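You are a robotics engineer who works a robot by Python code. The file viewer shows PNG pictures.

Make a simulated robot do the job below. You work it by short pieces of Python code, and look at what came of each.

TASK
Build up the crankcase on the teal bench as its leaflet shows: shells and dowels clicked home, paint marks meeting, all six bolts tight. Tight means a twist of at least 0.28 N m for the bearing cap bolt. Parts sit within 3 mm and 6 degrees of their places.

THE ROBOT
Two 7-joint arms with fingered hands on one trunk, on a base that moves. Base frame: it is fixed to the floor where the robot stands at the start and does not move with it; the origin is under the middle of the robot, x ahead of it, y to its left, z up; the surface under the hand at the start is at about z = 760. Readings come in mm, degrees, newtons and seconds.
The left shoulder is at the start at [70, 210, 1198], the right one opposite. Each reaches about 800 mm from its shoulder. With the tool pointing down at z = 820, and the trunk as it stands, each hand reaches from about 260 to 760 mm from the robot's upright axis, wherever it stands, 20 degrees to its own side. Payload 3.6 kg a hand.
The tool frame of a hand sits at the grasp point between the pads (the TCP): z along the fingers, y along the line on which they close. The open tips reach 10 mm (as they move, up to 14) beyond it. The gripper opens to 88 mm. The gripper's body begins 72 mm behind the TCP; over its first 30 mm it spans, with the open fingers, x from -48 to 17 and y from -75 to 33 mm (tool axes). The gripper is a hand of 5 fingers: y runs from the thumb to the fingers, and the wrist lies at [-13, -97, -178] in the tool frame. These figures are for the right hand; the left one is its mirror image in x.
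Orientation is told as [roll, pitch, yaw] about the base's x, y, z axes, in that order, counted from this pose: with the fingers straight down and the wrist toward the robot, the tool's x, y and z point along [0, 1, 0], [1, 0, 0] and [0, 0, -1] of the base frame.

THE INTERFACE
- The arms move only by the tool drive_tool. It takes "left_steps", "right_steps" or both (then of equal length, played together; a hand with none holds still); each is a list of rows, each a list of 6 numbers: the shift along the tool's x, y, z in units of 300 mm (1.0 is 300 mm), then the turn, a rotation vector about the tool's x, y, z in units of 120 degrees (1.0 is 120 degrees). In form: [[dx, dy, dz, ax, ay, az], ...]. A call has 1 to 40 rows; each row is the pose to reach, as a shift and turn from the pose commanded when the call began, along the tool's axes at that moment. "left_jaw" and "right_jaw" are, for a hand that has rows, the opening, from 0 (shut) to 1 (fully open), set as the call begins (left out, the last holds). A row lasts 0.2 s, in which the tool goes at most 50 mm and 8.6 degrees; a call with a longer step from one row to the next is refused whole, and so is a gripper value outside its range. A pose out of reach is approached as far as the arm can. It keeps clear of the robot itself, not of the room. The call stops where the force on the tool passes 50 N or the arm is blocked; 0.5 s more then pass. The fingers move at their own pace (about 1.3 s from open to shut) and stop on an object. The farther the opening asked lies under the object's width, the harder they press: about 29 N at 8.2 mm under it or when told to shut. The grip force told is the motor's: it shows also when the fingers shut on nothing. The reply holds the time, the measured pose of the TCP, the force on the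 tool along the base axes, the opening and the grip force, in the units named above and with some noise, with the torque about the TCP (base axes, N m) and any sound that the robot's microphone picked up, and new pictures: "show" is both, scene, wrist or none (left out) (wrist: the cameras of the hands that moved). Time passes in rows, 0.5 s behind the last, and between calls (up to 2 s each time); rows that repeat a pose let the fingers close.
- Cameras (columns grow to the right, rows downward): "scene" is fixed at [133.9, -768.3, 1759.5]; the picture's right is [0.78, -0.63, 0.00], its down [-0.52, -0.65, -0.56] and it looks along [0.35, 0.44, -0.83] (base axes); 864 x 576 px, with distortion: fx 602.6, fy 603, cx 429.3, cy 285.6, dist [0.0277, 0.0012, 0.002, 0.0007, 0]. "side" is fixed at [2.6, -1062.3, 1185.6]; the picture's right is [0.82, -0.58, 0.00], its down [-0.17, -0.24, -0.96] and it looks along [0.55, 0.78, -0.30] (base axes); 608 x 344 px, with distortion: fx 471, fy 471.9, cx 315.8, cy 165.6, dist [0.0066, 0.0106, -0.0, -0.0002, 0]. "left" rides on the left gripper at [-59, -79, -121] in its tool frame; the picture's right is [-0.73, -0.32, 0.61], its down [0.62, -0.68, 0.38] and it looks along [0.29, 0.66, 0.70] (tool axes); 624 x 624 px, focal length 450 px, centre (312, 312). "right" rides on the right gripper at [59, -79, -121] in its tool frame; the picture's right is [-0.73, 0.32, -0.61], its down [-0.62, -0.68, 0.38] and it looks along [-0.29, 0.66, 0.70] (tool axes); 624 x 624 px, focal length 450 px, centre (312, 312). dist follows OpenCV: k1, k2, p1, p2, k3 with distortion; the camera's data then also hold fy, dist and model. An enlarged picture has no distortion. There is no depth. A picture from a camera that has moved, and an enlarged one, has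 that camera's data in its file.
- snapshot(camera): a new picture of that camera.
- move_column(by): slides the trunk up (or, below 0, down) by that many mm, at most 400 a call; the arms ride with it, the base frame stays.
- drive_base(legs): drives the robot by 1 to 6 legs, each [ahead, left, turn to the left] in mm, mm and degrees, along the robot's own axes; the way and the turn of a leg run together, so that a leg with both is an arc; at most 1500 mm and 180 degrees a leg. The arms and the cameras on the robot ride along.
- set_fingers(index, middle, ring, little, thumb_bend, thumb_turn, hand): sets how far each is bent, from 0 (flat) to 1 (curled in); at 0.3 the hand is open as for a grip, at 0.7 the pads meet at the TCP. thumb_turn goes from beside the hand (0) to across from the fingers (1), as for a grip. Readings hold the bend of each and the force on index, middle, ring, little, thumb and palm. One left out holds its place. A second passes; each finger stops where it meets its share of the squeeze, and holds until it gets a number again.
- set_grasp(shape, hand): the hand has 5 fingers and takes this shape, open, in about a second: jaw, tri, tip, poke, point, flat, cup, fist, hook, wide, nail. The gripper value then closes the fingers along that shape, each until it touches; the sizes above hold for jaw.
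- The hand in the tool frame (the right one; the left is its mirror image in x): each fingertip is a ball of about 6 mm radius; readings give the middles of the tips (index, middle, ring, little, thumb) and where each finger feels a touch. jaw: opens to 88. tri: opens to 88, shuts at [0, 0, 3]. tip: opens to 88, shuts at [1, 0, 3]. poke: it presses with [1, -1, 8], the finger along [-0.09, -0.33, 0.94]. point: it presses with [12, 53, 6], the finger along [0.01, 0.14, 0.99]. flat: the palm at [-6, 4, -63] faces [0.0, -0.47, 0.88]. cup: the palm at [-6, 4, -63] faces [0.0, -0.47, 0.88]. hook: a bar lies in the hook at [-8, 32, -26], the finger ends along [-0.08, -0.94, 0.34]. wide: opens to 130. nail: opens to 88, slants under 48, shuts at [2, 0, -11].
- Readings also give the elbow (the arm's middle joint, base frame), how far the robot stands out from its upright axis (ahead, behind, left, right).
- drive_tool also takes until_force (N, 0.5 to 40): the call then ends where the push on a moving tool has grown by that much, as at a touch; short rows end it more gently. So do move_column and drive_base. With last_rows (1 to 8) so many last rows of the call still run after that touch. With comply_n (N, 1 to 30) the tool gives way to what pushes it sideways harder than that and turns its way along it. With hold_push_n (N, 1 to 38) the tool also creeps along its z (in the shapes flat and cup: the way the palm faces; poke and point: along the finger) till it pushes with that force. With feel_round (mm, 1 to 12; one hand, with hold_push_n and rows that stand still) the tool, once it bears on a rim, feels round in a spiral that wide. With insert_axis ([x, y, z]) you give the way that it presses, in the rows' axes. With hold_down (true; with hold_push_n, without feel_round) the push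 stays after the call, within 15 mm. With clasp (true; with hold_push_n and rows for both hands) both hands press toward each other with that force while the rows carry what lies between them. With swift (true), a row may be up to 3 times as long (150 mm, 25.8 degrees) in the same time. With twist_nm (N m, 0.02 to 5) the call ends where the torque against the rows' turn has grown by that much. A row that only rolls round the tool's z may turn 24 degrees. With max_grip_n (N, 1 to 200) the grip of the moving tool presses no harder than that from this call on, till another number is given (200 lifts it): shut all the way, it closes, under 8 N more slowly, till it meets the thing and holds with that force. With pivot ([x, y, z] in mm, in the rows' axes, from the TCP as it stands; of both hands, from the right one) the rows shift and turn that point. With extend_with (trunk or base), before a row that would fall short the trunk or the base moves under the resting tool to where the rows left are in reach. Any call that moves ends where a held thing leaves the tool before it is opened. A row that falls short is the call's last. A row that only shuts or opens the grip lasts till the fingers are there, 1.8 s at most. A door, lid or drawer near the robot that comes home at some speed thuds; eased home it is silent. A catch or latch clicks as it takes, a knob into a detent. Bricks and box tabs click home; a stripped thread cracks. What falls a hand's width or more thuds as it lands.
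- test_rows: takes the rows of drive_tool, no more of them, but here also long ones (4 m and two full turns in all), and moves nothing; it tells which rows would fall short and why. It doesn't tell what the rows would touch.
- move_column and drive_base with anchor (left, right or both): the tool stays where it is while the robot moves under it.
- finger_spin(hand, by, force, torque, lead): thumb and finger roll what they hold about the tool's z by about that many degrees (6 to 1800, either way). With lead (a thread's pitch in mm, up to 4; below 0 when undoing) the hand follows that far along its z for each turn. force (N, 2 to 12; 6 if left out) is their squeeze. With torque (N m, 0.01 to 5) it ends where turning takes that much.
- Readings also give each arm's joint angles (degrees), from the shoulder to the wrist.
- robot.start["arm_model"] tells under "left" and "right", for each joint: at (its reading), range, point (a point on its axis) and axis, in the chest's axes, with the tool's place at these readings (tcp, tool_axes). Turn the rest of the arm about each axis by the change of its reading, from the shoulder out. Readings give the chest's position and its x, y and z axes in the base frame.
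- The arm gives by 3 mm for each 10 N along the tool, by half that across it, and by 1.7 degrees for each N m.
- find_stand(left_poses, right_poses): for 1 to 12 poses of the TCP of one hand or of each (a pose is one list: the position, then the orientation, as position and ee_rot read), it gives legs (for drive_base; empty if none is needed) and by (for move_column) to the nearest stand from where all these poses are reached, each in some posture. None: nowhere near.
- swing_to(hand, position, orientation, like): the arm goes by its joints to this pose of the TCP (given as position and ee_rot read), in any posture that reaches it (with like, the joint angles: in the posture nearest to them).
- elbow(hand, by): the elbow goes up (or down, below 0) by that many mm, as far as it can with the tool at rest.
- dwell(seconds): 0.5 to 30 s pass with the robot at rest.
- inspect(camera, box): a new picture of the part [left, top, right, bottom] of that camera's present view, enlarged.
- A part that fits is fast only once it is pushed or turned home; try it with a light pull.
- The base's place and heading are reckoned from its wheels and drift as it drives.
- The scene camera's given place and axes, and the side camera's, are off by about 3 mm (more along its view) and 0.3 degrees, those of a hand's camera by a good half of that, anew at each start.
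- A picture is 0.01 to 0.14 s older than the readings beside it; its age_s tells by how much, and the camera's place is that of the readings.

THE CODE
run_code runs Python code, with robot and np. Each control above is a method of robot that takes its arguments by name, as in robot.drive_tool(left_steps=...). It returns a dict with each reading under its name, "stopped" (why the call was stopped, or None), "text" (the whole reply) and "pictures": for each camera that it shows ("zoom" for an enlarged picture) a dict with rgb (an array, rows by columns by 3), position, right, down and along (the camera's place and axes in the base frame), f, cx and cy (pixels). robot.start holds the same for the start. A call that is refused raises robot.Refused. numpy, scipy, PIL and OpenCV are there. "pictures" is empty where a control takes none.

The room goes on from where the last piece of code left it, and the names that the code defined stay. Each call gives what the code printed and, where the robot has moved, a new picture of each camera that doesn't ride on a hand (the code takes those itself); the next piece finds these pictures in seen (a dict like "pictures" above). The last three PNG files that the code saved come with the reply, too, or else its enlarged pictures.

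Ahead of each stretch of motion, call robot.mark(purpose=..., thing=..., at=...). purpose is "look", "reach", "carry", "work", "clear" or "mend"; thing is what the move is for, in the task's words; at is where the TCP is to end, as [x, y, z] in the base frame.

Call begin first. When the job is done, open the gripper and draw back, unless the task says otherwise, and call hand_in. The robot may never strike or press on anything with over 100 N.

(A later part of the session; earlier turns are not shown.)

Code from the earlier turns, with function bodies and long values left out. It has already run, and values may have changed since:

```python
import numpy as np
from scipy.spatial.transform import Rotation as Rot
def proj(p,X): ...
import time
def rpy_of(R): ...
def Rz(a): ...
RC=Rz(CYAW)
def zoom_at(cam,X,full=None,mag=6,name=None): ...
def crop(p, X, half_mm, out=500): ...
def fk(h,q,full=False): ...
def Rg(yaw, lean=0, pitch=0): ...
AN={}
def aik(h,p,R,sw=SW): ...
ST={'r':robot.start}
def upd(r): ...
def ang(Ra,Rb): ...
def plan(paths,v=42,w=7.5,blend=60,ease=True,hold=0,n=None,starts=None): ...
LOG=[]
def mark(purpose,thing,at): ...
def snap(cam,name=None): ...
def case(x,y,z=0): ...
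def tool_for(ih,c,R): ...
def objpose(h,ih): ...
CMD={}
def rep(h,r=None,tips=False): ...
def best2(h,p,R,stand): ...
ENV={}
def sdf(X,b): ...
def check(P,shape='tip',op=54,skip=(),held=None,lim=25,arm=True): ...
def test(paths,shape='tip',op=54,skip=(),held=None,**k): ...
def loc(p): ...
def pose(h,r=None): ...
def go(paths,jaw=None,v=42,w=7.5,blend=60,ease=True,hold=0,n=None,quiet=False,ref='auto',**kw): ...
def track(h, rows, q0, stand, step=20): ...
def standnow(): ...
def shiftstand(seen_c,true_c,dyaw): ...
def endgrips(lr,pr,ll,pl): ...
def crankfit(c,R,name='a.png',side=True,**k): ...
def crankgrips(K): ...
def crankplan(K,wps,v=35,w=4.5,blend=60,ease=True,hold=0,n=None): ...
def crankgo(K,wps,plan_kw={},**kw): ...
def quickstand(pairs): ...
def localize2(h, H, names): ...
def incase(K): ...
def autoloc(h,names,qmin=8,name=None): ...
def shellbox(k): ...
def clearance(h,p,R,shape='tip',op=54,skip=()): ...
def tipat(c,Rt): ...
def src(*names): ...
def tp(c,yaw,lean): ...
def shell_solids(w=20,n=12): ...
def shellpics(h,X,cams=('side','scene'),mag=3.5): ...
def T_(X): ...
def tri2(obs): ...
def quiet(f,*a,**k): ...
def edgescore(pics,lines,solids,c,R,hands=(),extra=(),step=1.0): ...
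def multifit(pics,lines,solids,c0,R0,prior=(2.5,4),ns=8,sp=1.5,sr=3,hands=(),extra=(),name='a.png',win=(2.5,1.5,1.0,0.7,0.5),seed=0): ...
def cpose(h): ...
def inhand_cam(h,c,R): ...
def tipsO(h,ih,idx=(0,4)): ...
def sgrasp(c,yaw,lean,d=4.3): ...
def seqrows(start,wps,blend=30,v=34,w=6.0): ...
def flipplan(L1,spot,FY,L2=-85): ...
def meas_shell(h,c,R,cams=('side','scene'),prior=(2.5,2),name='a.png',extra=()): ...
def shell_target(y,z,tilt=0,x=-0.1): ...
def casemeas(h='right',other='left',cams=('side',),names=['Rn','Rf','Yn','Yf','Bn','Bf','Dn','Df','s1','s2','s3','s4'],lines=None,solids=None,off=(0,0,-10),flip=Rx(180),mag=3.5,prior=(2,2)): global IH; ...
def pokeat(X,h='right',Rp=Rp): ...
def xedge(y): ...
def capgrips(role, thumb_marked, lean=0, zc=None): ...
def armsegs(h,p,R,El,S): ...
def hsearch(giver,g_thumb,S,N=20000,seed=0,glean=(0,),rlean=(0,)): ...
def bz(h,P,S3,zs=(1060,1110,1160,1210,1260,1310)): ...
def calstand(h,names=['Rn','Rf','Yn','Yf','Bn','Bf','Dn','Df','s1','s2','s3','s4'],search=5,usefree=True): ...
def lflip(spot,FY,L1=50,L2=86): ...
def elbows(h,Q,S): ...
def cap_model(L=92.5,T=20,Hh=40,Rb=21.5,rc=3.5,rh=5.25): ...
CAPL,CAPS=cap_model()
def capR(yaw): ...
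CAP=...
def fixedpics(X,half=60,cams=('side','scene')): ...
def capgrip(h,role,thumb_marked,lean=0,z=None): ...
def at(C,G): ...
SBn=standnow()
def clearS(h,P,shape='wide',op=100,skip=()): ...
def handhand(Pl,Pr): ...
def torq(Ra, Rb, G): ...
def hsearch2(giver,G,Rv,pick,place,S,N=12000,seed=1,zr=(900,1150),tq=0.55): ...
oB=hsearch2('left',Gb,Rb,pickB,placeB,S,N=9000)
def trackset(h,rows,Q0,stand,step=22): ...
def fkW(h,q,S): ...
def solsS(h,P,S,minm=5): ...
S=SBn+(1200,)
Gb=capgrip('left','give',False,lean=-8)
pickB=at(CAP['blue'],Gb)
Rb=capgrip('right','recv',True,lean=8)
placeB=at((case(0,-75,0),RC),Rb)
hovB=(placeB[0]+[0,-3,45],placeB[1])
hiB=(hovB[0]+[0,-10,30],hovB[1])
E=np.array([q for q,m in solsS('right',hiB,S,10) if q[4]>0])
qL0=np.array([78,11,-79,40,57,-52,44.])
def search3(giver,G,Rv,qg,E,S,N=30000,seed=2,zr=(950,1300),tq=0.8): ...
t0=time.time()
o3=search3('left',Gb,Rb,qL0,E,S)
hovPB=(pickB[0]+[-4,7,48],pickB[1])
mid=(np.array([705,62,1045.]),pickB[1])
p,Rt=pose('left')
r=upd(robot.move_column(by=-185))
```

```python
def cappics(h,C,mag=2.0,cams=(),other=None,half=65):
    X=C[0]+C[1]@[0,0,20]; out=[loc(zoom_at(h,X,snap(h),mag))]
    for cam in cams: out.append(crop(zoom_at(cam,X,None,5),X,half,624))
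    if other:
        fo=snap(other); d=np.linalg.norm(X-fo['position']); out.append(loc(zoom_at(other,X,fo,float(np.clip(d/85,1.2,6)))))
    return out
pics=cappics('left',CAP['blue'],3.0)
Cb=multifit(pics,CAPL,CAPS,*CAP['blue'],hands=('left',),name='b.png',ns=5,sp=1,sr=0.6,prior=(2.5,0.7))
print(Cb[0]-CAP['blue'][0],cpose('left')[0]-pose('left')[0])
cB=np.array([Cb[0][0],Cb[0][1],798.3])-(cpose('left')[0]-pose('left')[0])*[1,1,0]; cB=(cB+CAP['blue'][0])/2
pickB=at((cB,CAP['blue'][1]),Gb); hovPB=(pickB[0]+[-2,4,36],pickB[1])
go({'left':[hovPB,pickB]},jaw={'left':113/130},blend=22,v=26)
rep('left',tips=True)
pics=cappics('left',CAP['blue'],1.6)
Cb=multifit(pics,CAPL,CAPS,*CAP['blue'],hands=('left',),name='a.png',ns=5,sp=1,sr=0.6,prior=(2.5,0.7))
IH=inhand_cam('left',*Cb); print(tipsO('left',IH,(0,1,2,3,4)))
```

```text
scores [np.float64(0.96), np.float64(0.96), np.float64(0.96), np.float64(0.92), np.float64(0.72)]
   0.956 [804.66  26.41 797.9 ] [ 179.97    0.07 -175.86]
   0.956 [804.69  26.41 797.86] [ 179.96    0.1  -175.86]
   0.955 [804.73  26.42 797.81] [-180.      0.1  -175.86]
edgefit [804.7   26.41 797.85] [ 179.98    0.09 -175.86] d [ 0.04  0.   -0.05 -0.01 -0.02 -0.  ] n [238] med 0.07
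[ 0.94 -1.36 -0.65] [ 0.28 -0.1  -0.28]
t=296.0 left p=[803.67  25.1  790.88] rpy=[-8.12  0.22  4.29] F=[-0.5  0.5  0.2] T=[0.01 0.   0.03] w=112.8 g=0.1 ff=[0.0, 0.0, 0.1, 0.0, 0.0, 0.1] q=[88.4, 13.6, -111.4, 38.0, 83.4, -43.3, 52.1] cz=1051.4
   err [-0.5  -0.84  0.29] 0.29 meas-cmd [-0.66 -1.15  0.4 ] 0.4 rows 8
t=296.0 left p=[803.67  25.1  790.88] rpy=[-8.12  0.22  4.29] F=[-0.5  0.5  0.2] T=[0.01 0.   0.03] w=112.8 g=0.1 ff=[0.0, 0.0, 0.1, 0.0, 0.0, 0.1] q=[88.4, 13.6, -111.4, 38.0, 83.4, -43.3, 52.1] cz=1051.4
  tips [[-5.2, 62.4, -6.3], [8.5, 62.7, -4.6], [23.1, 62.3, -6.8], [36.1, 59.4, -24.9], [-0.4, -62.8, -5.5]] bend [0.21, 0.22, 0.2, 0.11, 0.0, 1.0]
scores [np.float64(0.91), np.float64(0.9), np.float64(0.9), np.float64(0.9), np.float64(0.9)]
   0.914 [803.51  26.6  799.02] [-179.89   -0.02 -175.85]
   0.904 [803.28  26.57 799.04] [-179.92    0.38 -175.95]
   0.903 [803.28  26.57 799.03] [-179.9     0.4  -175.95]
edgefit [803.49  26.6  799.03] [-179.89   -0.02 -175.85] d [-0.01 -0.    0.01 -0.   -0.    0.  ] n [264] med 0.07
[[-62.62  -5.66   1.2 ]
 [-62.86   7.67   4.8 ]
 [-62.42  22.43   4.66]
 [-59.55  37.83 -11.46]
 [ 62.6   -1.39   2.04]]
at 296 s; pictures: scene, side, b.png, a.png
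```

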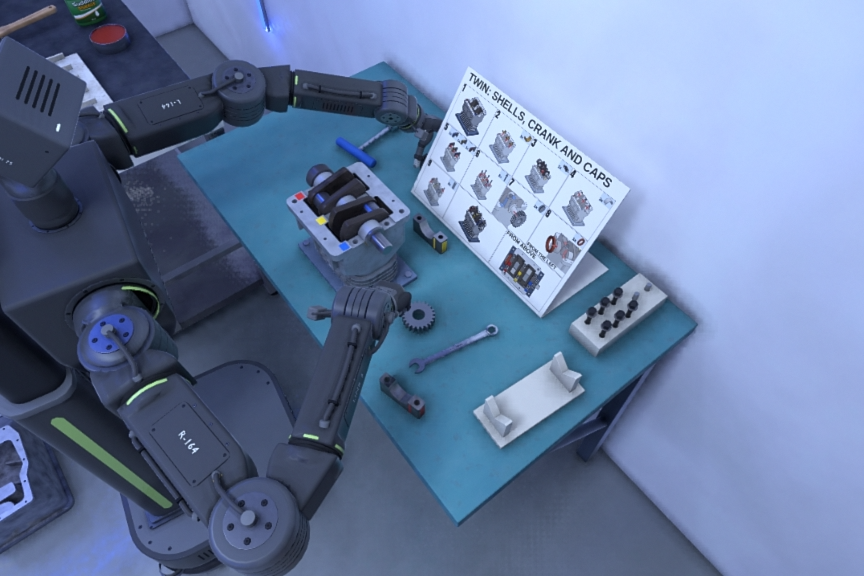

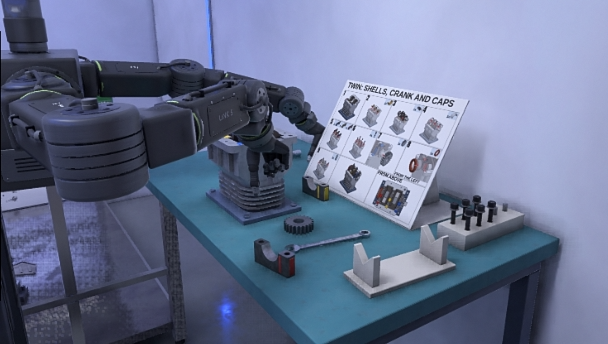

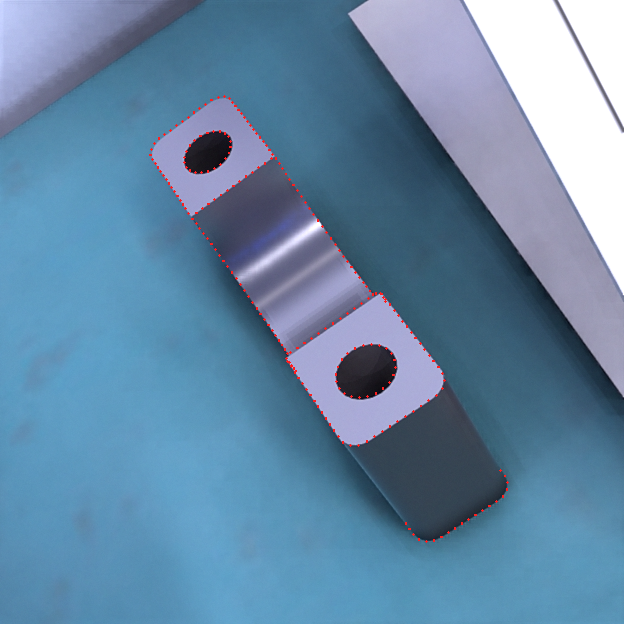

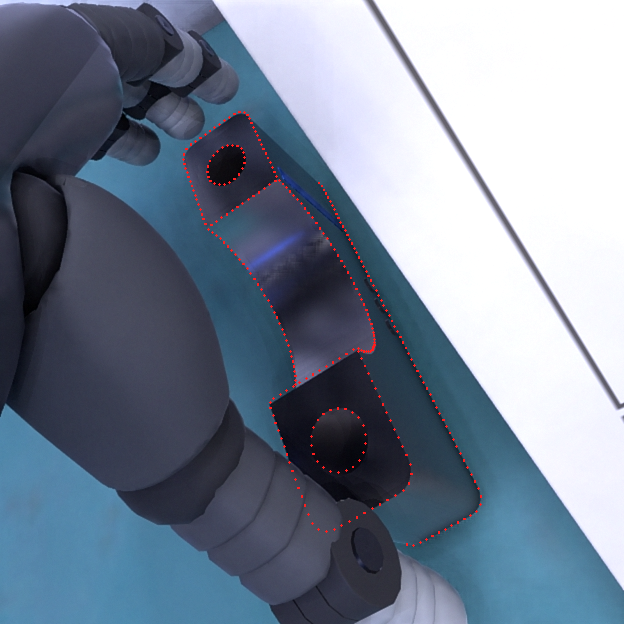

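```python
p,Rt=pose('left')
r=go({'left':[(p+[0,0,-4],Rt)]},jaw={'left':78/130},n=2,hold=4,max_grip_n=200)
rep('left',tips=True)
pics=cappics('left',Cb,1.6)
Cb=multifit(pics,CAPL,CAPS,*Cb,hands=('left',),name='a.png',ns=5,sp=1,sr=0.6,prior=(2.5,1.5))
IH=inhand_cam('left',*Cb); print(tipsO('left',IH,(0,1,2,3,4))); print([l for l in r['text'].split('\n') if 'touch' in l])
```

```text
t=297.7 left p=[803.08  24.27 790.7 ] rpy=[-8.32  0.26  4.4 ] F=[-1.8 -0.1  6.6] T=[-0.04  0.03 -0.03] w=83.9 g=22.3 ff=[18.1, 7.8, 0.0, 0.0, 27.1, 0.1] q=[87.9, 13.2, -111.0, 37.0, 83.7, -43.1, 51.3] cz=1051.4
   err [-0.6  -0.82  3.82] 0.23 meas-cmd [-0.92 -1.4   4.01] 0.39 rows 6
t=297.7 left p=[803.08  24.27 790.7 ] rpy=[-8.32  0.26  4.4 ] F=[-1.8 -0.1  6.6] T=[-0.04  0.03 -0.03] w=83.9 g=22.3 ff=[18.1, 7.8, 0.0, 0.0, 27.1, 0.1] q=[87.9, 13.2, -111.0, 37.0, 83.7, -43.1, 51.3] cz=1051.4
  tips [[-5.0, 53.2, 1.2], [8.9, 51.1, 3.2], [23.4, 46.0, -0.1], [36.4, 46.0, -14.7], [-0.3, -50.6, 1.1]] bend [0.28, 0.29, 0.34, 0.35, 0.3, 0.97]
scores [np.float64(0.89), np.float64(0.89), np.float64(0.89), np.float64(0.89), np.float64(0.81)]
   0.894 [804.84  26.46 799.82] [-179.98    0.71 -175.59]
   0.894 [804.83  26.45 799.85] [-179.98    0.69 -175.6 ]
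   0.893 [804.82  26.46 799.84] [-179.98    0.71 -175.6 ]
edgefit [804.83  26.46 799.83] [-179.98    0.72 -175.6 ] d [-0.   -0.    0.01  0.01 -0.01 -0.  ] n [230] med 0.05
[[-51.24  -6.85  10.52]
 [-49.06   6.62  14.46]
 [-43.98  21.44  13.18]
 [-44.2   36.41   0.6 ]
 [ 52.56  -2.22   9.27]]
['left_touch: [[-5.7, 48.0, -10.7], [8.9, 48.4, 3.1], -, -, [-0.5, -44.3, -10.0]]']
at 298 s; pictures: scene, side, a.png
```

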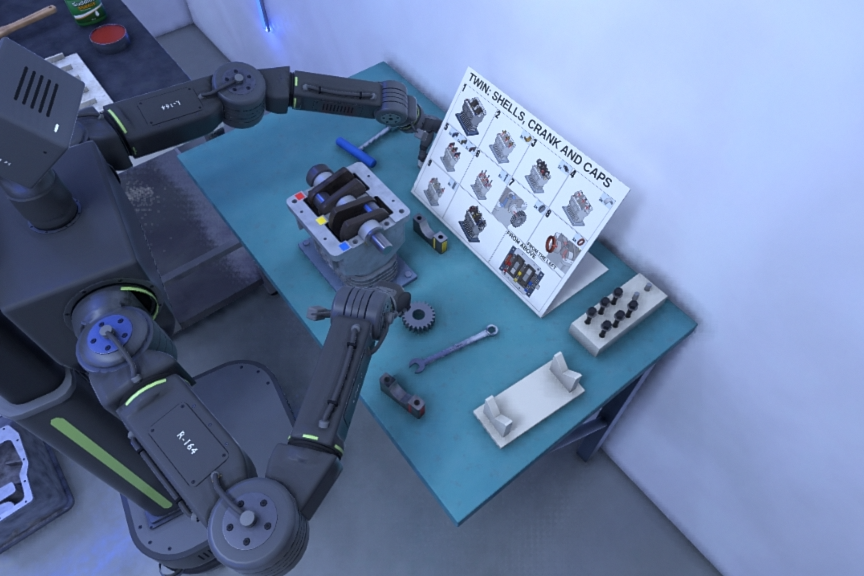

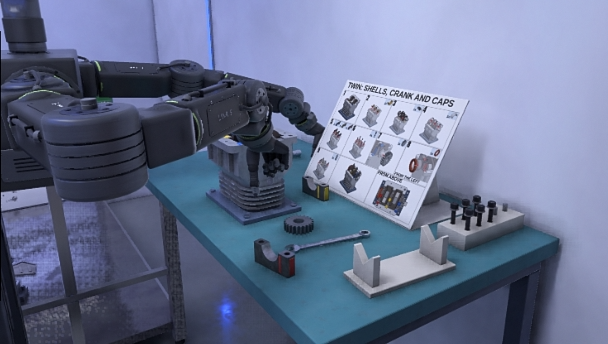

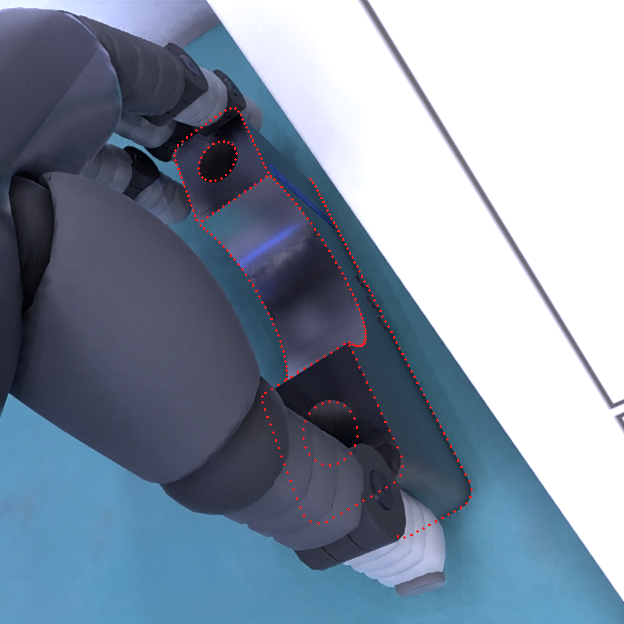

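```python
mark('carry','blue cap',placeB[0])
p,Rt=pose('left')
r=go({'left':[(p+[-2,2,20],Rt)]},v=10,ref='cmd')
rep('left',tips=True)
IH0=IH
C=objpose('left',IH)
pics=cappics('left',C,1.6)
Cb=multifit(pics,CAPL,CAPS,*C,hands=('left',),name='a.png',ns=5,sp=1,sr=0.6,prior=(2.5,2))
IH=inhand_cam('left',*Cb); print(tipsO('left',IH,(0,1,2,3,4)),IH[0]-IH0[0],ang(IH[1],IH0[1])); print([l for l in r['text'].split('\n') if 'touch' in l])
```

```text
t=300.0 left p=[800.4   26.51 811.87] rpy=[-8.2   0.34  4.4 ] F=[-0.5  1.  -3.4] T=[-0.02  0.04  0.01] w=83.9 g=21.1 ff=[15.8, 7.6, 0.1, 0.0, 22.8, 0.1] q=[91.7, 15.4, -113.6, 42.8, 84.1, -44.2, 54.6] cz=1054.3
   err [-0.67  0.24  1.17] 0.15 meas-cmd [-0.67  0.23  1.17] 0.15 rows 5
t=300.0 left p=[800.4   26.51 811.87] rpy=[-8.2   0.34  4.4 ] F=[-0.5  1.  -3.4] T=[-0.02  0.04  0.01] w=83.9 g=21.1 ff=[15.8, 7.6, 0.1, 0.0, 22.8, 0.1] q=[91.7, 15.4, -113.6, 42.8, 84.1, -44.2, 54.6] cz=1054.3
  tips [[-5.0, 53.2, 1.2], [10.7, 50.9, 3.2], [23.4, 46.0, -0.1], [36.4, 46.0, -14.7], [0.9, -50.0, 1.0]] bend [0.29, 0.29, 0.34, 0.35, 0.3, 0.98]
scores [np.float64(0.89), np.float64(0.89), np.float64(0.89), np.float64(0.89), np.float64(0.61)]
   0.888 [802.28  29.24 820.24] [ 177.92    0.93 -175.86]
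   0.888 [802.28  29.24 820.23] [ 177.92    0.96 -175.87]
   0.888 [802.28  29.24 820.24] [ 177.92    0.95 -175.86]
edgefit [802.29  29.25 820.21] [ 177.92    0.96 -175.86] d [ 0.01  0.01 -0.03  0.   -0.02 -0.  ] n [220] med 0.07
[[-51.21  -7.11   9.6 ]
 [-48.74   7.97  14.32]
 [-43.81  21.04  13.23]
 [-44.03  36.43   1.18]
 [ 52.    -1.69   8.05]] [0.29 0.02 0.92] 2.073103962526987
['left_touch: [[-5.9, 47.8, -9.5], [9.8, 47.8, 2.8], -, -, [0.4, -43.8, -9.3]]']
at 300 s; pictures: scene, side, a.png
```

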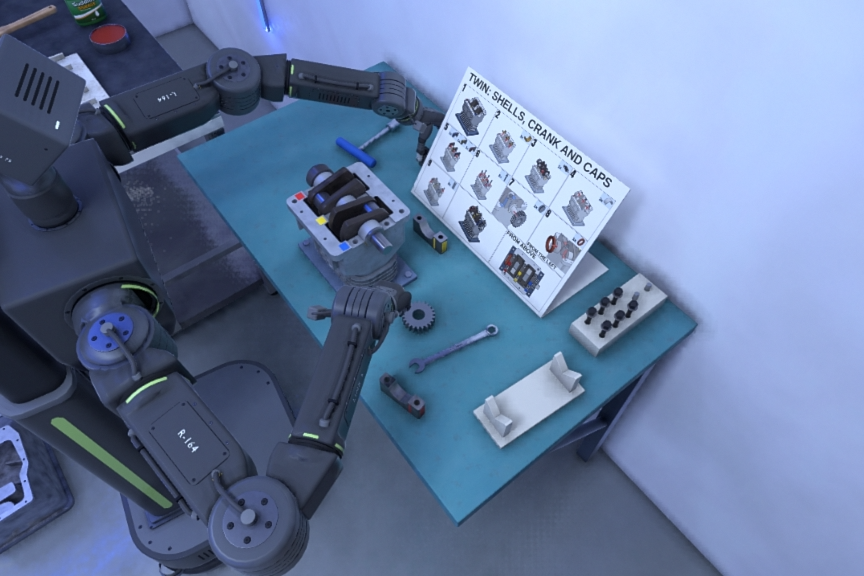

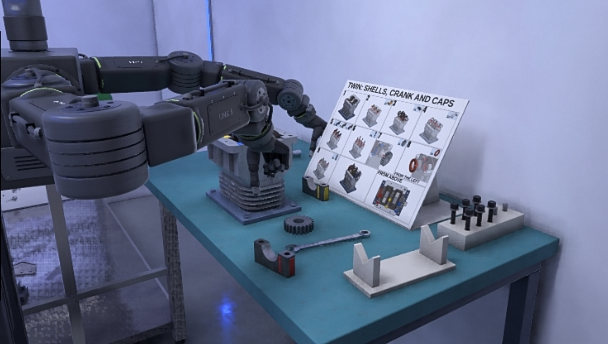

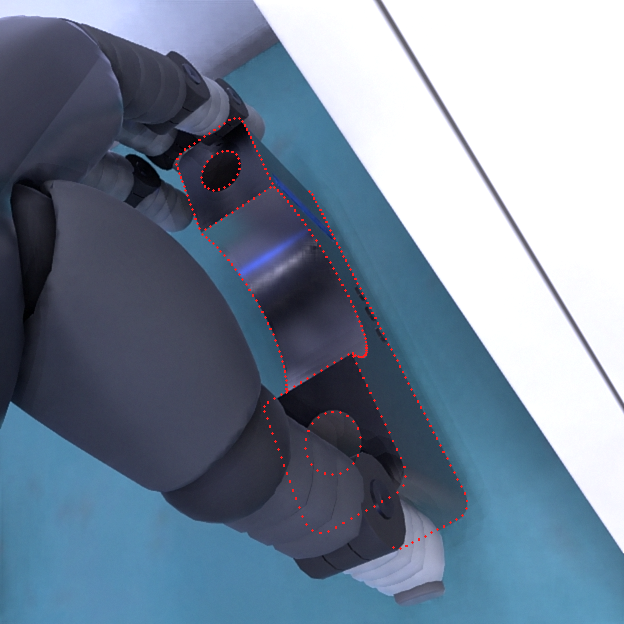

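```python
p,Rt=pose('left')
r=go({'left':[(np.array([705,58,828.]),Rt)]},v=24)
rep('left',tips=True)
IH0=IH
C=objpose('left',IH)
pics=cappics('left',C,1.6)
Cb=multifit(pics,CAPL,CAPS,*C,hands=('left',),name='a.png',ns=5,sp=1,sr=0.6,prior=(2.5,2))
IH=inhand_cam('left',*Cb); print(tipsO('left',IH,(0,1,2,3,4)),IH[0]-IH0[0],ang(IH[1],IH0[1])); print([l for l in r['text'].split('\n') if 'touch' in l])
```

```text
t=302.0 left p=[704.22  57.3  828.11] rpy=[-8.47  0.44  4.59] F=[-0.1  0.6 -3.3] T=[-0.02  0.    0.01] w=84.5 g=22.8 ff=[16.3, 6.9, 0.0, 0.0, 22.0, 0.0] q=[105.0, 34.4, -121.4, 86.4, 66.9, -48.5, 83.6] cz=1050.2
   err [-0.78 -0.7   0.11] 0.35 meas-cmd [-0.77 -0.71  0.11] 0.35 rows 7
t=302.0 left p=[704.22  57.3  828.11] rpy=[-8.47  0.44  4.59] F=[-0.1  0.6 -3.3] T=[-0.02  0.    0.01] w=84.5 g=22.8 ff=[16.3, 6.9, 0.0, 0.0, 22.0, 0.0] q=[105.0, 34.4, -121.4, 86.4, 66.9, -48.5, 83.6] cz=1050.2
  tips [[-4.6, 49.8, 1.4], [9.7, 50.2, 2.8], [23.4, 46.0, -0.1], [36.4, 46.0, -14.7], [0.2, -52.1, 0.1]] bend [0.31, 0.3, 0.34, 0.35, 0.3, 0.97]
scores [np.float64(0.88), np.float64(0.88), np.float64(0.88), np.float64(0.88), np.float64(0.83)]
   0.885 [704.89  58.94 834.2 ] [ 177.73    0.97 -175.62]
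   0.885 [704.91  58.95 834.17] [ 177.73    0.96 -175.62]
   0.884 [704.9   58.95 834.19] [ 177.72    0.97 -175.62]
edgefit [704.9   58.95 834.18] [ 177.73    0.97 -175.62] d [ 0.01  0.01 -0.02  0.   -0.    0.  ] n [231] med 0.06
[[-49.25  -6.74   8.74]
 [-49.5    7.05  12.78]
 [-45.27  21.04  12.38]
 [-45.53  36.53   0.45]
 [ 52.62  -2.09   5.78]] [ 0.07 -1.44  1.13] 0.45336727504209556
['left_touch: [[-5.8, 45.6, -8.4], [10.3, 46.4, 2.8], -, -, [0.2, -46.1, -8.4]]']
at 302 s; pictures: scene, side, a.png
```

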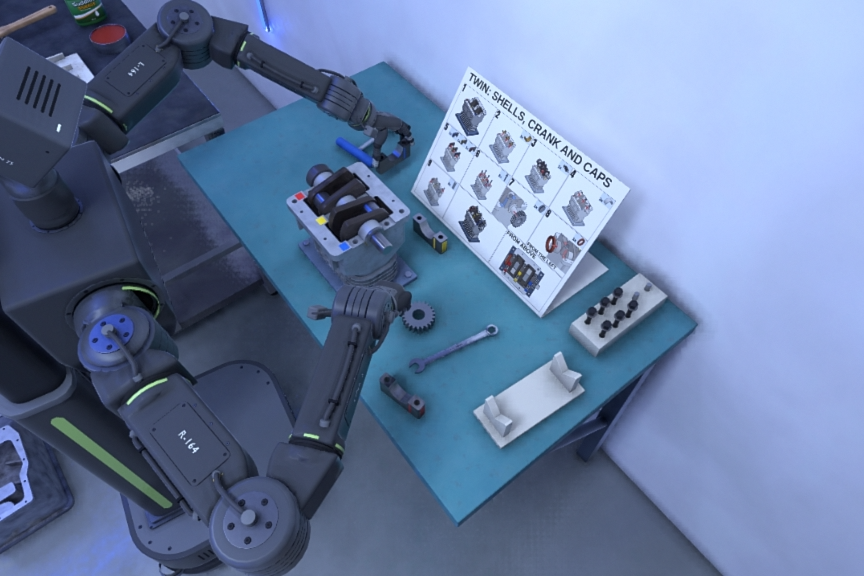

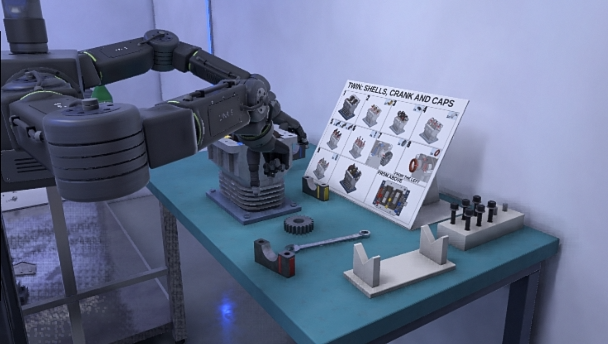

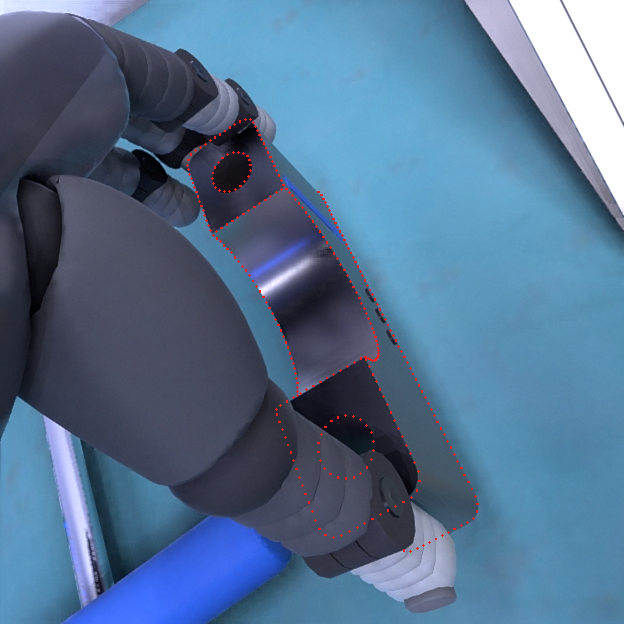

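```python
pj=cappics('left',Cb,mag=1.6,cams=('scene','side'),half=80)
c,R=objpose('left',IH); print(c,Rot.from_matrix(R).as_euler('xyz',degrees=True))
c,R=multifit(pj,CAPL,CAPS,c,R,hands=('left',),name='a.png',ns=4,prior=(3,4))
print(c,Rot.from_matrix(R).as_euler('xyz',degrees=True)); ih=inhand_cam('left',c,R); print(tipsO('left',ih,(0,1,2,3,4)))
```

```text
[704.5   59.15 835.16] [ 177.75    1.   -175.64]
scores [np.float64(0.62), np.float64(0.62), np.float64(0.62), np.float64(0.41)]
   0.618 [703.99  58.   837.52] [ 177.42   -1.62 -175.13]
   0.616 [704.04  58.04 837.48] [ 177.48   -1.59 -175.14]
   0.616 [704.04  58.04 837.48] [ 177.47   -1.57 -175.15]
edgefit [703.91  57.97 837.56] [ 177.41   -1.71 -175.09] d [-0.07 -0.03  0.04  0.    0.09  0.04] n [203, 180, 132] med 0.13
[703.91  57.97 837.56] [ 177.41   -1.71 -175.09]
[[-50.73  -6.4    9.75]
 [-51.27   7.37  13.85]
 [-47.13  21.39  13.72]
 [-46.94  36.94   1.88]
 [ 51.14  -1.    11.63]]
at 302 s; pictures: a.png
```

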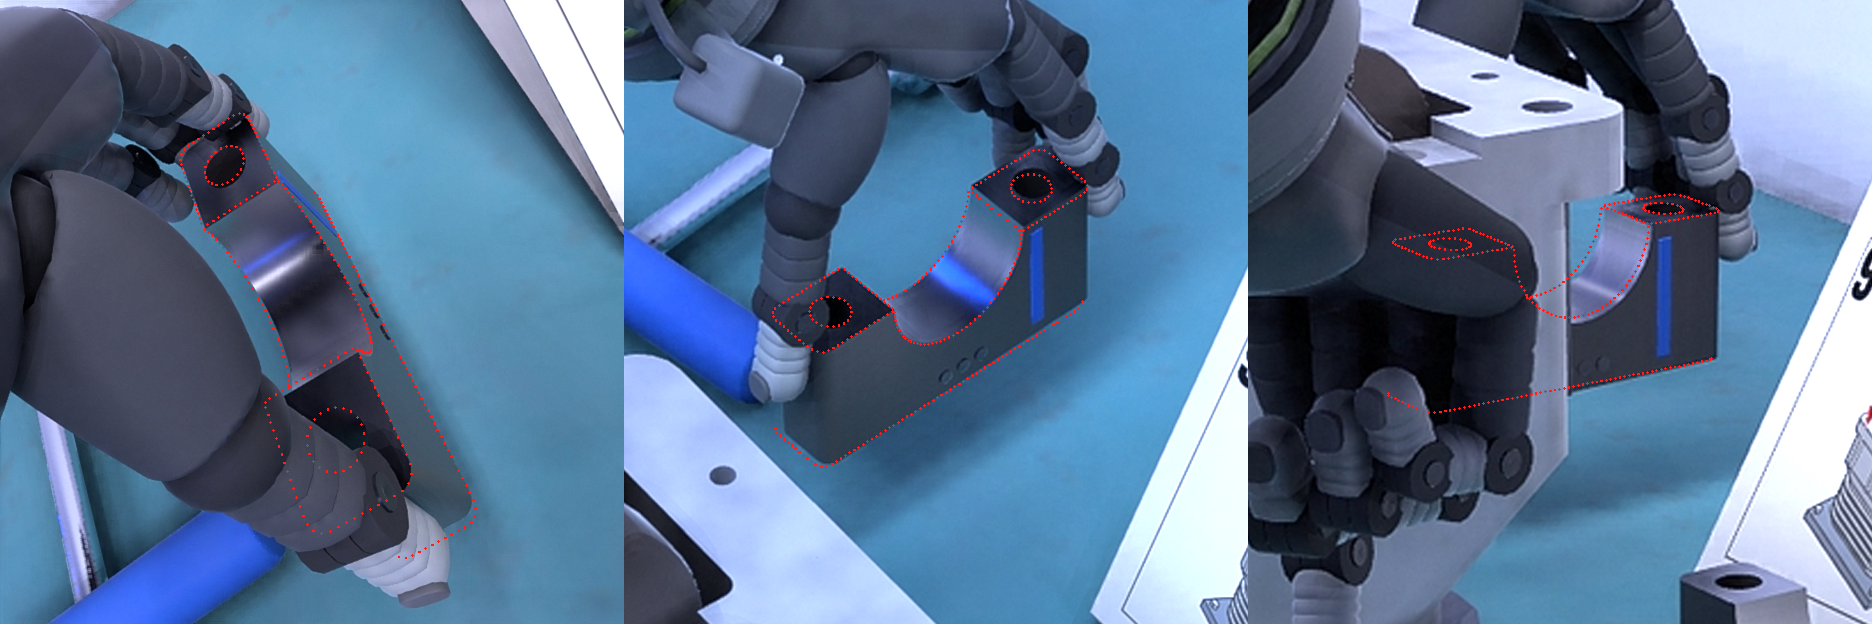

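```python
import cv2
f0=snap('left'); IH0=ih
X=c+R@[0,0,20]; z0=zoom_at('left',X,f0,1.6)
r=upd(robot.dwell(seconds=1.0)); rep('left',tips=True); print(r['left_touch'])
f1=snap('left')
def flowat(fa,fb,pts,win=21):
    a=cv2.cvtColor(fa['rgb'],cv2.COLOR_RGB2GRAY); b=cv2.cvtColor(fb['rgb'],cv2.COLOR_RGB2GRAY)
    p=np.array(pts,np.float32).reshape(-1,1,2); q,st,e=cv2.calcOpticalFlowPyrLK(a,b,p,None,winSize=(win,win),maxLevel=2); return (q-p).reshape(-1,2)
P3=[c+R@np.array(v,float) for v in ([-34,0,0],[34,0,0],[-24,10,0],[-24,-10,0],[24,-10,0],[24,10,0])]
uv=np.array([proj(f0,x) for x in P3]).reshape(-1,2); print(uv); print(flowat(f0,f1,uv))
print('px per mm along z_cap',np.array(proj(f0,P3[0]+R@[0,0,1.])).ravel()-uv[0],np.array(proj(f0,P3[1]+R@[0,0,1.])).ravel()-uv[1])
```

```text
t=303.0 left p=[703.89  58.05 828.55] rpy=[-8.44  0.43  4.53] F=[ 0.8  0.4 -3.9] T=[-0.03  0.02 -0.01] w=84.4 g=21.7 ff=[15.7, 6.9, 0.0, 0.0, 21.5, 0.0] q=[105.0, 34.6, -121.4, 86.5, 66.9, -48.5, 83.5] cz=1050.2
  tips [[-4.6, 49.8, 1.4], [9.7, 50.2, 2.8], [23.4, 46.0, -0.1], [36.4, 46.0, -14.7], [0.2, -52.1, 0.1]] bend [0.31, 0.3, 0.34, 0.35, 0.3, 0.97]
[[-4.9, 46.0, -7.1], [9.7, 45.9, 3.0], None, None, [0.1, -46.2, -8.0]]
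[[285.15 323.3 ]
 [354.61 494.62]
 [270.18 357.11]
 [316.   327.35]
 [370.86 444.29]
 [312.39 478.82]]
[[-0.28  0.38]
 [-0.98  0.51]
 [-0.27  1.06]
 [ 0.91  0.41]
 [ 0.05 -0.49]
 [ 0.68  0.82]]
px per mm along z_cap [1.35 1.32] [1.45 0.8 ]
at 303 s; pictures: scene, side, 1202_zoom.png
```

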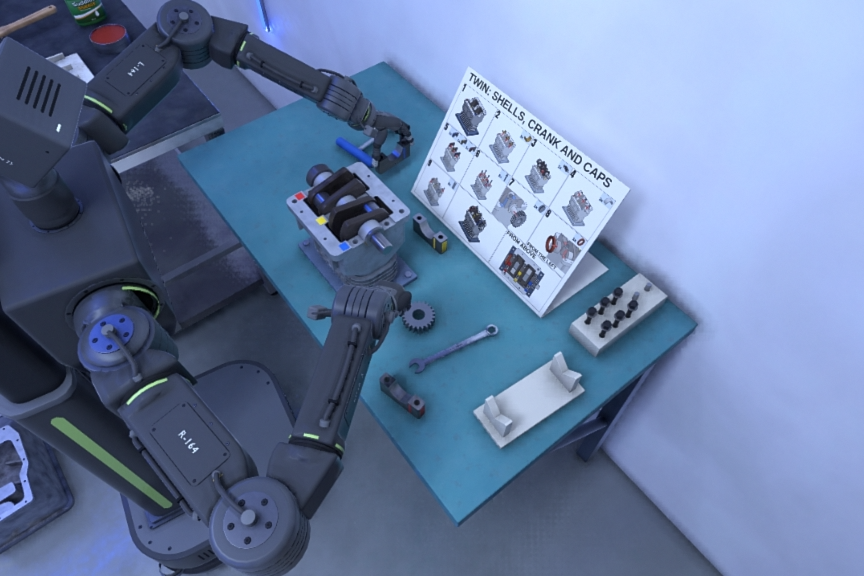

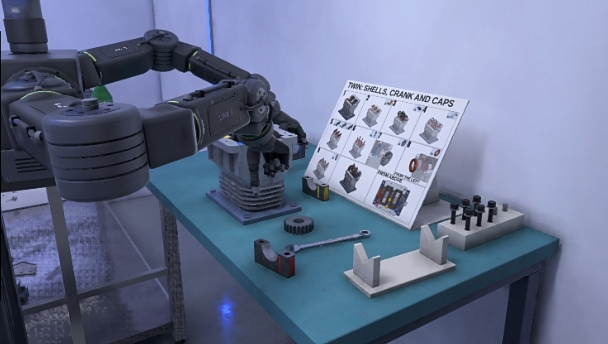

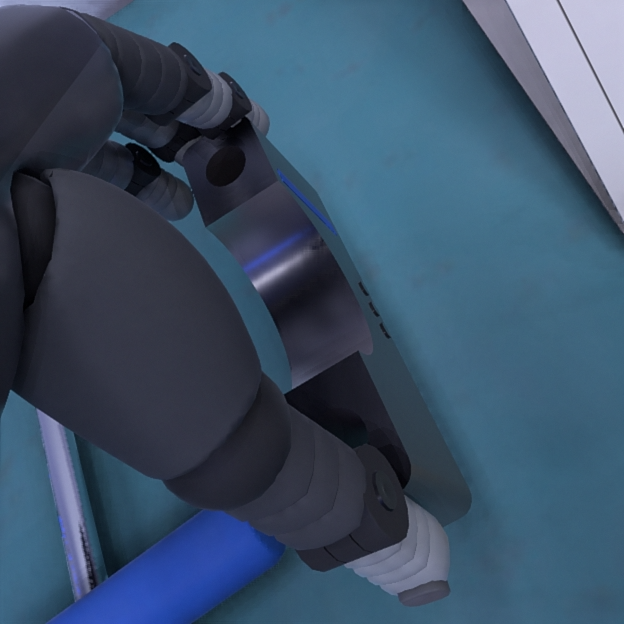

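```python
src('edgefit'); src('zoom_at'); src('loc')
a=cv2.cvtColor(f0['rgb'],cv2.COLOR_RGB2GRAY).astype(np.float32); b=cv2.cvtColor(f1['rgb'],cv2.COLOR_RGB2GRAY).astype(np.float32)
from PIL import Image
d=np.clip(128+(cv2.GaussianBlur(b,(0,0),0.8)-cv2.GaussianBlur(a,(0,0),0.8))*6,0,255).astype(np.uint8)
Image.fromarray(np.hstack([cv2.resize(f1['rgb'][250:580,220:480],None,fx=3,fy=3),cv2.resize(np.dstack([d]*3)[250:580,220:480],None,fx=3,fy=3)])).save('a.png')
```

```text
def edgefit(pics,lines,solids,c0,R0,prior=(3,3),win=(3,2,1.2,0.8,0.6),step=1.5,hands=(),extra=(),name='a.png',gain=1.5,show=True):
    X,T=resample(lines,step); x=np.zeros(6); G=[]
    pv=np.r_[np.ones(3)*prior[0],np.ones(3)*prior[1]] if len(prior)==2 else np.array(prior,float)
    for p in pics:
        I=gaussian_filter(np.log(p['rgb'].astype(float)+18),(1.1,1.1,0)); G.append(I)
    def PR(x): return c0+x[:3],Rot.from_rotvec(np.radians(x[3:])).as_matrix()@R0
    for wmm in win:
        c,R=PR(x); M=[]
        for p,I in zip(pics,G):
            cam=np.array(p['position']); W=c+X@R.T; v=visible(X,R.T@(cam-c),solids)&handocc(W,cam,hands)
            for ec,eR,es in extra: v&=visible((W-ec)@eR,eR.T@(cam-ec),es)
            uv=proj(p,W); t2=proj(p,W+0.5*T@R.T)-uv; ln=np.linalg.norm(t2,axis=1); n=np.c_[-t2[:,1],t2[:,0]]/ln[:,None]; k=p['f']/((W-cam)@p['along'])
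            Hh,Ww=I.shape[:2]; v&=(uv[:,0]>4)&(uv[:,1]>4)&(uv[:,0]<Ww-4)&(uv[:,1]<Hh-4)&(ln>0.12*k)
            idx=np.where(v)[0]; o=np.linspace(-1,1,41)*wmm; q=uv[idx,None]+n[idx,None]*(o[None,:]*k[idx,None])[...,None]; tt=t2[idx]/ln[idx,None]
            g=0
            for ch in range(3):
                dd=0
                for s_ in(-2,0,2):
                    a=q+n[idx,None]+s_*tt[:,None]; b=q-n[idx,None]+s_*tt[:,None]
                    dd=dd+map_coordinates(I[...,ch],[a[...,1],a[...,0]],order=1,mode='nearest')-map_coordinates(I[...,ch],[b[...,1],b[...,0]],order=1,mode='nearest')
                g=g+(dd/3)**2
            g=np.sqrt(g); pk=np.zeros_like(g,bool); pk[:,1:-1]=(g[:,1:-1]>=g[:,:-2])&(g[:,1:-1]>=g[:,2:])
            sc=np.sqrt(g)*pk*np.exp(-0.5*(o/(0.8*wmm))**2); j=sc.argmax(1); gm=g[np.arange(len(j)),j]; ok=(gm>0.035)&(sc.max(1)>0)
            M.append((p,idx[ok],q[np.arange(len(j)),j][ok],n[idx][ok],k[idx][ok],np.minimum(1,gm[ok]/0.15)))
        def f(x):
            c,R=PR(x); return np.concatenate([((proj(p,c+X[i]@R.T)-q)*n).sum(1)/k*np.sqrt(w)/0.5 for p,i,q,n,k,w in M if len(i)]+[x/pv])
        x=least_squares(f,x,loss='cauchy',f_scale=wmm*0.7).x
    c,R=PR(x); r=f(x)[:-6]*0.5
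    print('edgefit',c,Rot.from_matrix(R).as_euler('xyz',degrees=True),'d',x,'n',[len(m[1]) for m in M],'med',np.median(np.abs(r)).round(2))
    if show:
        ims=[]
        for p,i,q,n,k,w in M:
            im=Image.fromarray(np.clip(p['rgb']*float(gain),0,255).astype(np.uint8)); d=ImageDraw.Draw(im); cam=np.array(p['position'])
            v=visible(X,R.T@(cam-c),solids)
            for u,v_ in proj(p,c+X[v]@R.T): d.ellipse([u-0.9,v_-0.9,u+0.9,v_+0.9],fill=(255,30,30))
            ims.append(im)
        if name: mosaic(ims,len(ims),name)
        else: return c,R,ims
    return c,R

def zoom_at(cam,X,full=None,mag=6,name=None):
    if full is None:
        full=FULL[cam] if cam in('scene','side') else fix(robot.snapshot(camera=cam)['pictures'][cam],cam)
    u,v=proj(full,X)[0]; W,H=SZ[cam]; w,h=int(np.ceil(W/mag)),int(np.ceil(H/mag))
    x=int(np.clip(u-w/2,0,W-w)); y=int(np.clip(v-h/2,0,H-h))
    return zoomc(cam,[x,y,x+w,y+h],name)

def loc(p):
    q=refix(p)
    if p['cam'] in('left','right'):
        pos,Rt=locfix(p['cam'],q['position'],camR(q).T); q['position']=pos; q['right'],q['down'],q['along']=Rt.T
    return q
at 303 s; pictures: a.png
```

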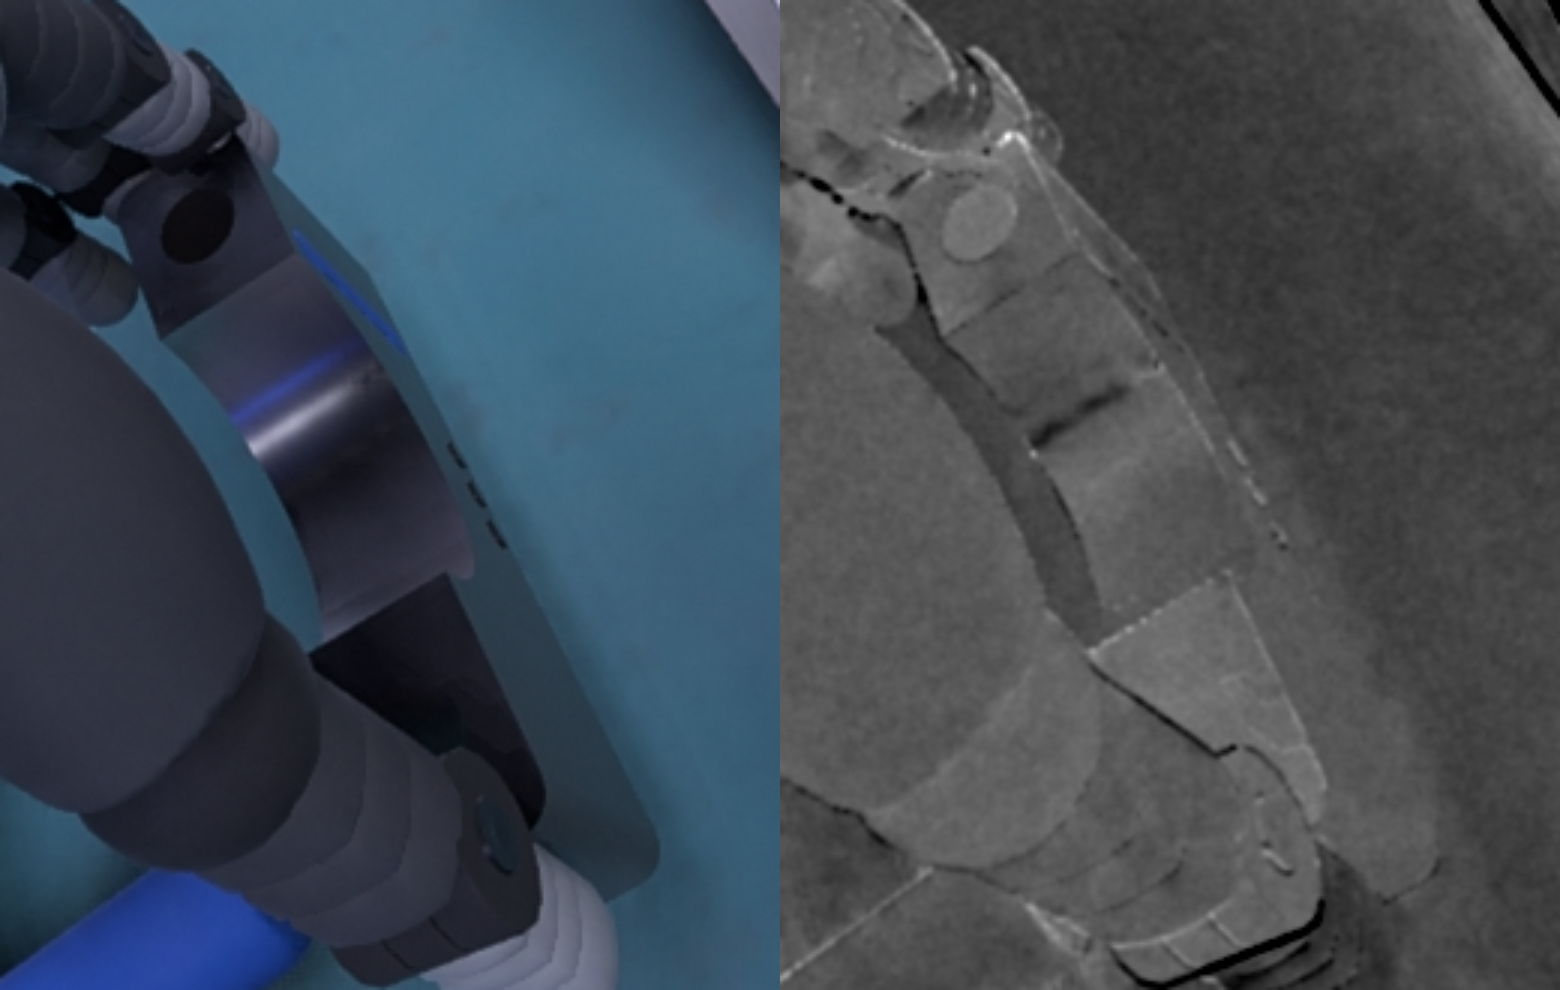

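```python
def frame(x,z):
    z=np.array(z,float); z/=np.linalg.norm(z); x=np.array(x,float); x=x-z*(x@z); x/=np.linalg.norm(x); return np.c_[x,np.cross(z,x),z]
c,R=objpose('left',IH0); IH=IH0
print('IH',IH[0],Rot.from_matrix(IH[1]).as_euler('xyz',degrees=True))
HB=(np.array([479.,-106,1170]),frame((0.15,0.22,-0.96),(0.15,-0.97,-0.2)))
dz=np.array([0,0,150.])
PL=tool_for(IH,*HB); PR=at(HB,Rb); PRpre=(PR[0]+HB[1][:,2]*70,PR[1])
print(PL[0],rpy_of(PL[1]),PR[0],rpy_of(PR[1]),ang(PL[1],pose('left')[1]),ang(PR[1],pose('right')[1]),ang(PR[1],hiB[1]))
S=(SBn[0],SBn[1],SBn[2],1200)
for h,P in(('left',PL),('right',PRpre)):
    p0,R0=pose(h); rows=seqrows((p0+dz,R0),[P]); v,Q=track(h,rows,ST['r'][h+'_joint angles'],S); print(h,len(rows),v); 
    if Q is not None: print(Q[::3].round())
for h,P in(('left',PL),('right',PRpre)):
    Pp,rows=plan({h:[(P[0]-dz,P[1])]}); r=robot.test_rows(**rows); print(h,[l for l in r['text'].split('\n') if 'fingertips at' not in l])
```

```text
IH [ -0.61  -0.73 -10.45] [-11.04   1.19 -90.48]
[ 479.04 -116.39 1168.6 ] [  34.67  -75.19 -128.12] [ 485.22 -138.49 1163.49] [146.14  74.45  55.87] 120.08649886490201 141.08989712424986 117.38074475796401
left 23 25.790729700001368
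[[ 102.   36. -117.   87.   64.  -49.   82.]
 [  86.   47.  -92.  101.   46.  -51.   78.]
 [  64.   51.  -67.  111.   37.  -46.   66.]
 [  47.   48.  -49.  116.   38.  -36.   49.]
 [  44.   49.  -48.  118.   46.  -20.   35.]
 [  57.   53.  -66.  116.   48.    3.   34.]
 [  68.   50.  -80.  112.   43.   22.   35.]
 [  70.   45.  -81.  107.   32.   34.   40.]]
right 26 11.459206222273675
[[  95.   80.  -92.  127.   91.  -56.    4.]
 [  96.   74.  -91.  120.  100.  -62.   14.]
 [ 105.   68. -101.  111.  112.  -64.   23.]
 [ 116.   62. -115.  104.  127.  -63.   29.]
 [ 122.   57. -126.   98.  142.  -63.   33.]
 [ 114.   57. -118.   94.  147.  -67.   47.]
 [ 107.   58. -110.   92.  151.  -69.   61.]
 [  95.   59.  -95.   93.  150.  -68.   79.]
 [  88.   61.  -87.   95.  151.  -64.   94.]]
left ['every row is in reach']
right ['every row is in reach']
at 303 s; pictures: scene, side
```

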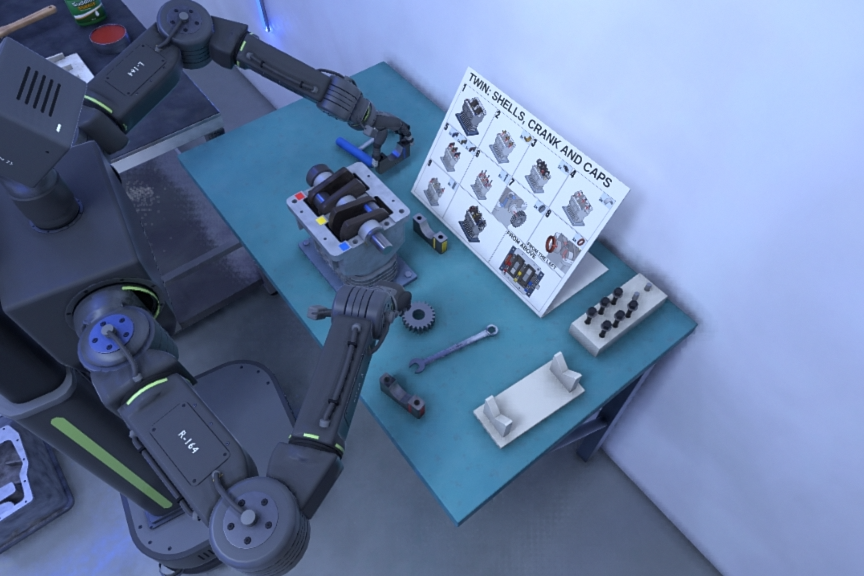

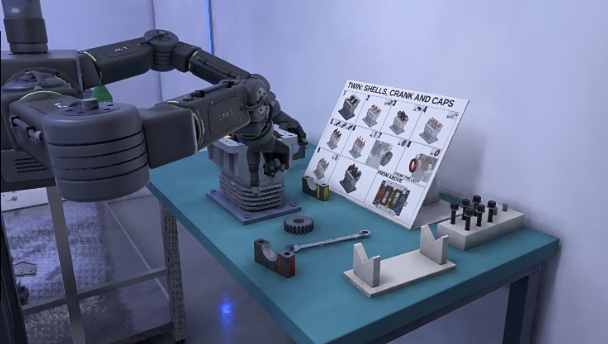

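```python
ENV.pop('blucap',None)
p0,R0=pose('right'); rows=seqrows((p0+dz,R0),[PRpre])+seqrows(PRpre,[PR])+seqrows(PR,[hiB,hovB,placeB],blend=20)
v,Q=track('right',rows,ST['r']['right_joint angles'],S); print(v); print(Q[::4].round(),Q[-1].round())
Pp={h:seqrows((pose(h)[0]+dz,pose(h)[1]),[P]) for h,P in(('left',PL),('right',PRpre))}
check(Pp,'wide',100,arm=False,lim=120)
print(handhand(PL,PR),handhand(PL,PRpre))
# gravity component across the cap on the way
print([round(float((Rr@IH[1])[2,1]),2) for p,Rr in Pp['left'][::2]])
print([round(float((Rr@Rb[1].T)[2,1]),2) for p,Rr in seqrows(PR,[hiB])[::2]])
```

```text
10.295603093383507
[[  95.   80.  -92.  127.   91.  -56.    4.]
 [  96.   72.  -91.  117.  103.  -64.   18.]
 [ 117.   63. -117.  106.  124.  -62.   26.]
 [ 122.   57. -126.   98.  142.  -63.   33.]
 [ 113.   57. -117.   93.  149.  -68.   50.]
 [ 101.   59. -103.   92.  152.  -68.   72.]
 [  88.   61.  -87.   95.  151.  -64.   94.]
 [  87.   58.  -84.  102.  148.  -56.  102.]
 [  88.   56.  -83.  103.  142.  -57.  103.]
 [  90.   53.  -83.  101.  128.  -64.   94.]
 [  90.   51.  -81.  104.  111.  -69.   87.]
 [  94.   50.  -85.  110.   96.  -69.   81.]
 [  94.   50.  -88.  118.   76.  -69.   77.]
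 [  94.   47. -101.  125.   52.  -64.   82.]] [  90.   46. -102.  124.   47.  -63.   84.]
left hand clearance {'flange': (75.9, 5, (0, -56, 3)), 'body': (91.5, 5, (0, -56, 3)), 'leaflet': (77.1, 0, (-5, 56, 3)), 'crankin': (68.2, 9, (0, -56, 3)), 'kflange': (77.6, 8, (0, -56, 3)), 'sh': (85.0, 9, (0, -56, 3))} 
   arm (min,max over elbow, row) {} 
   margins []
right hand clearance {'nose': (98.1, 0, (5, 56, 3)), 'sh': (115.2, 16, (-23, 56, 3)), 'crankin': (116.0, 19, (-23, 56, 3))} 
   arm (min,max over elbow, row) {} 
   margins []
69.05988083178339 138.147981363035
[0.03, -0.05, -0.11, -0.16, -0.18, -0.18, -0.16, -0.12, -0.05, 0.03, 0.13, 0.18]
[0.2, 0.29, 0.36, 0.41, 0.43, 0.42, 0.38, 0.32, 0.23, 0.12, 0.02]
at 303 s; pictures: none, as the robot has not moved
```

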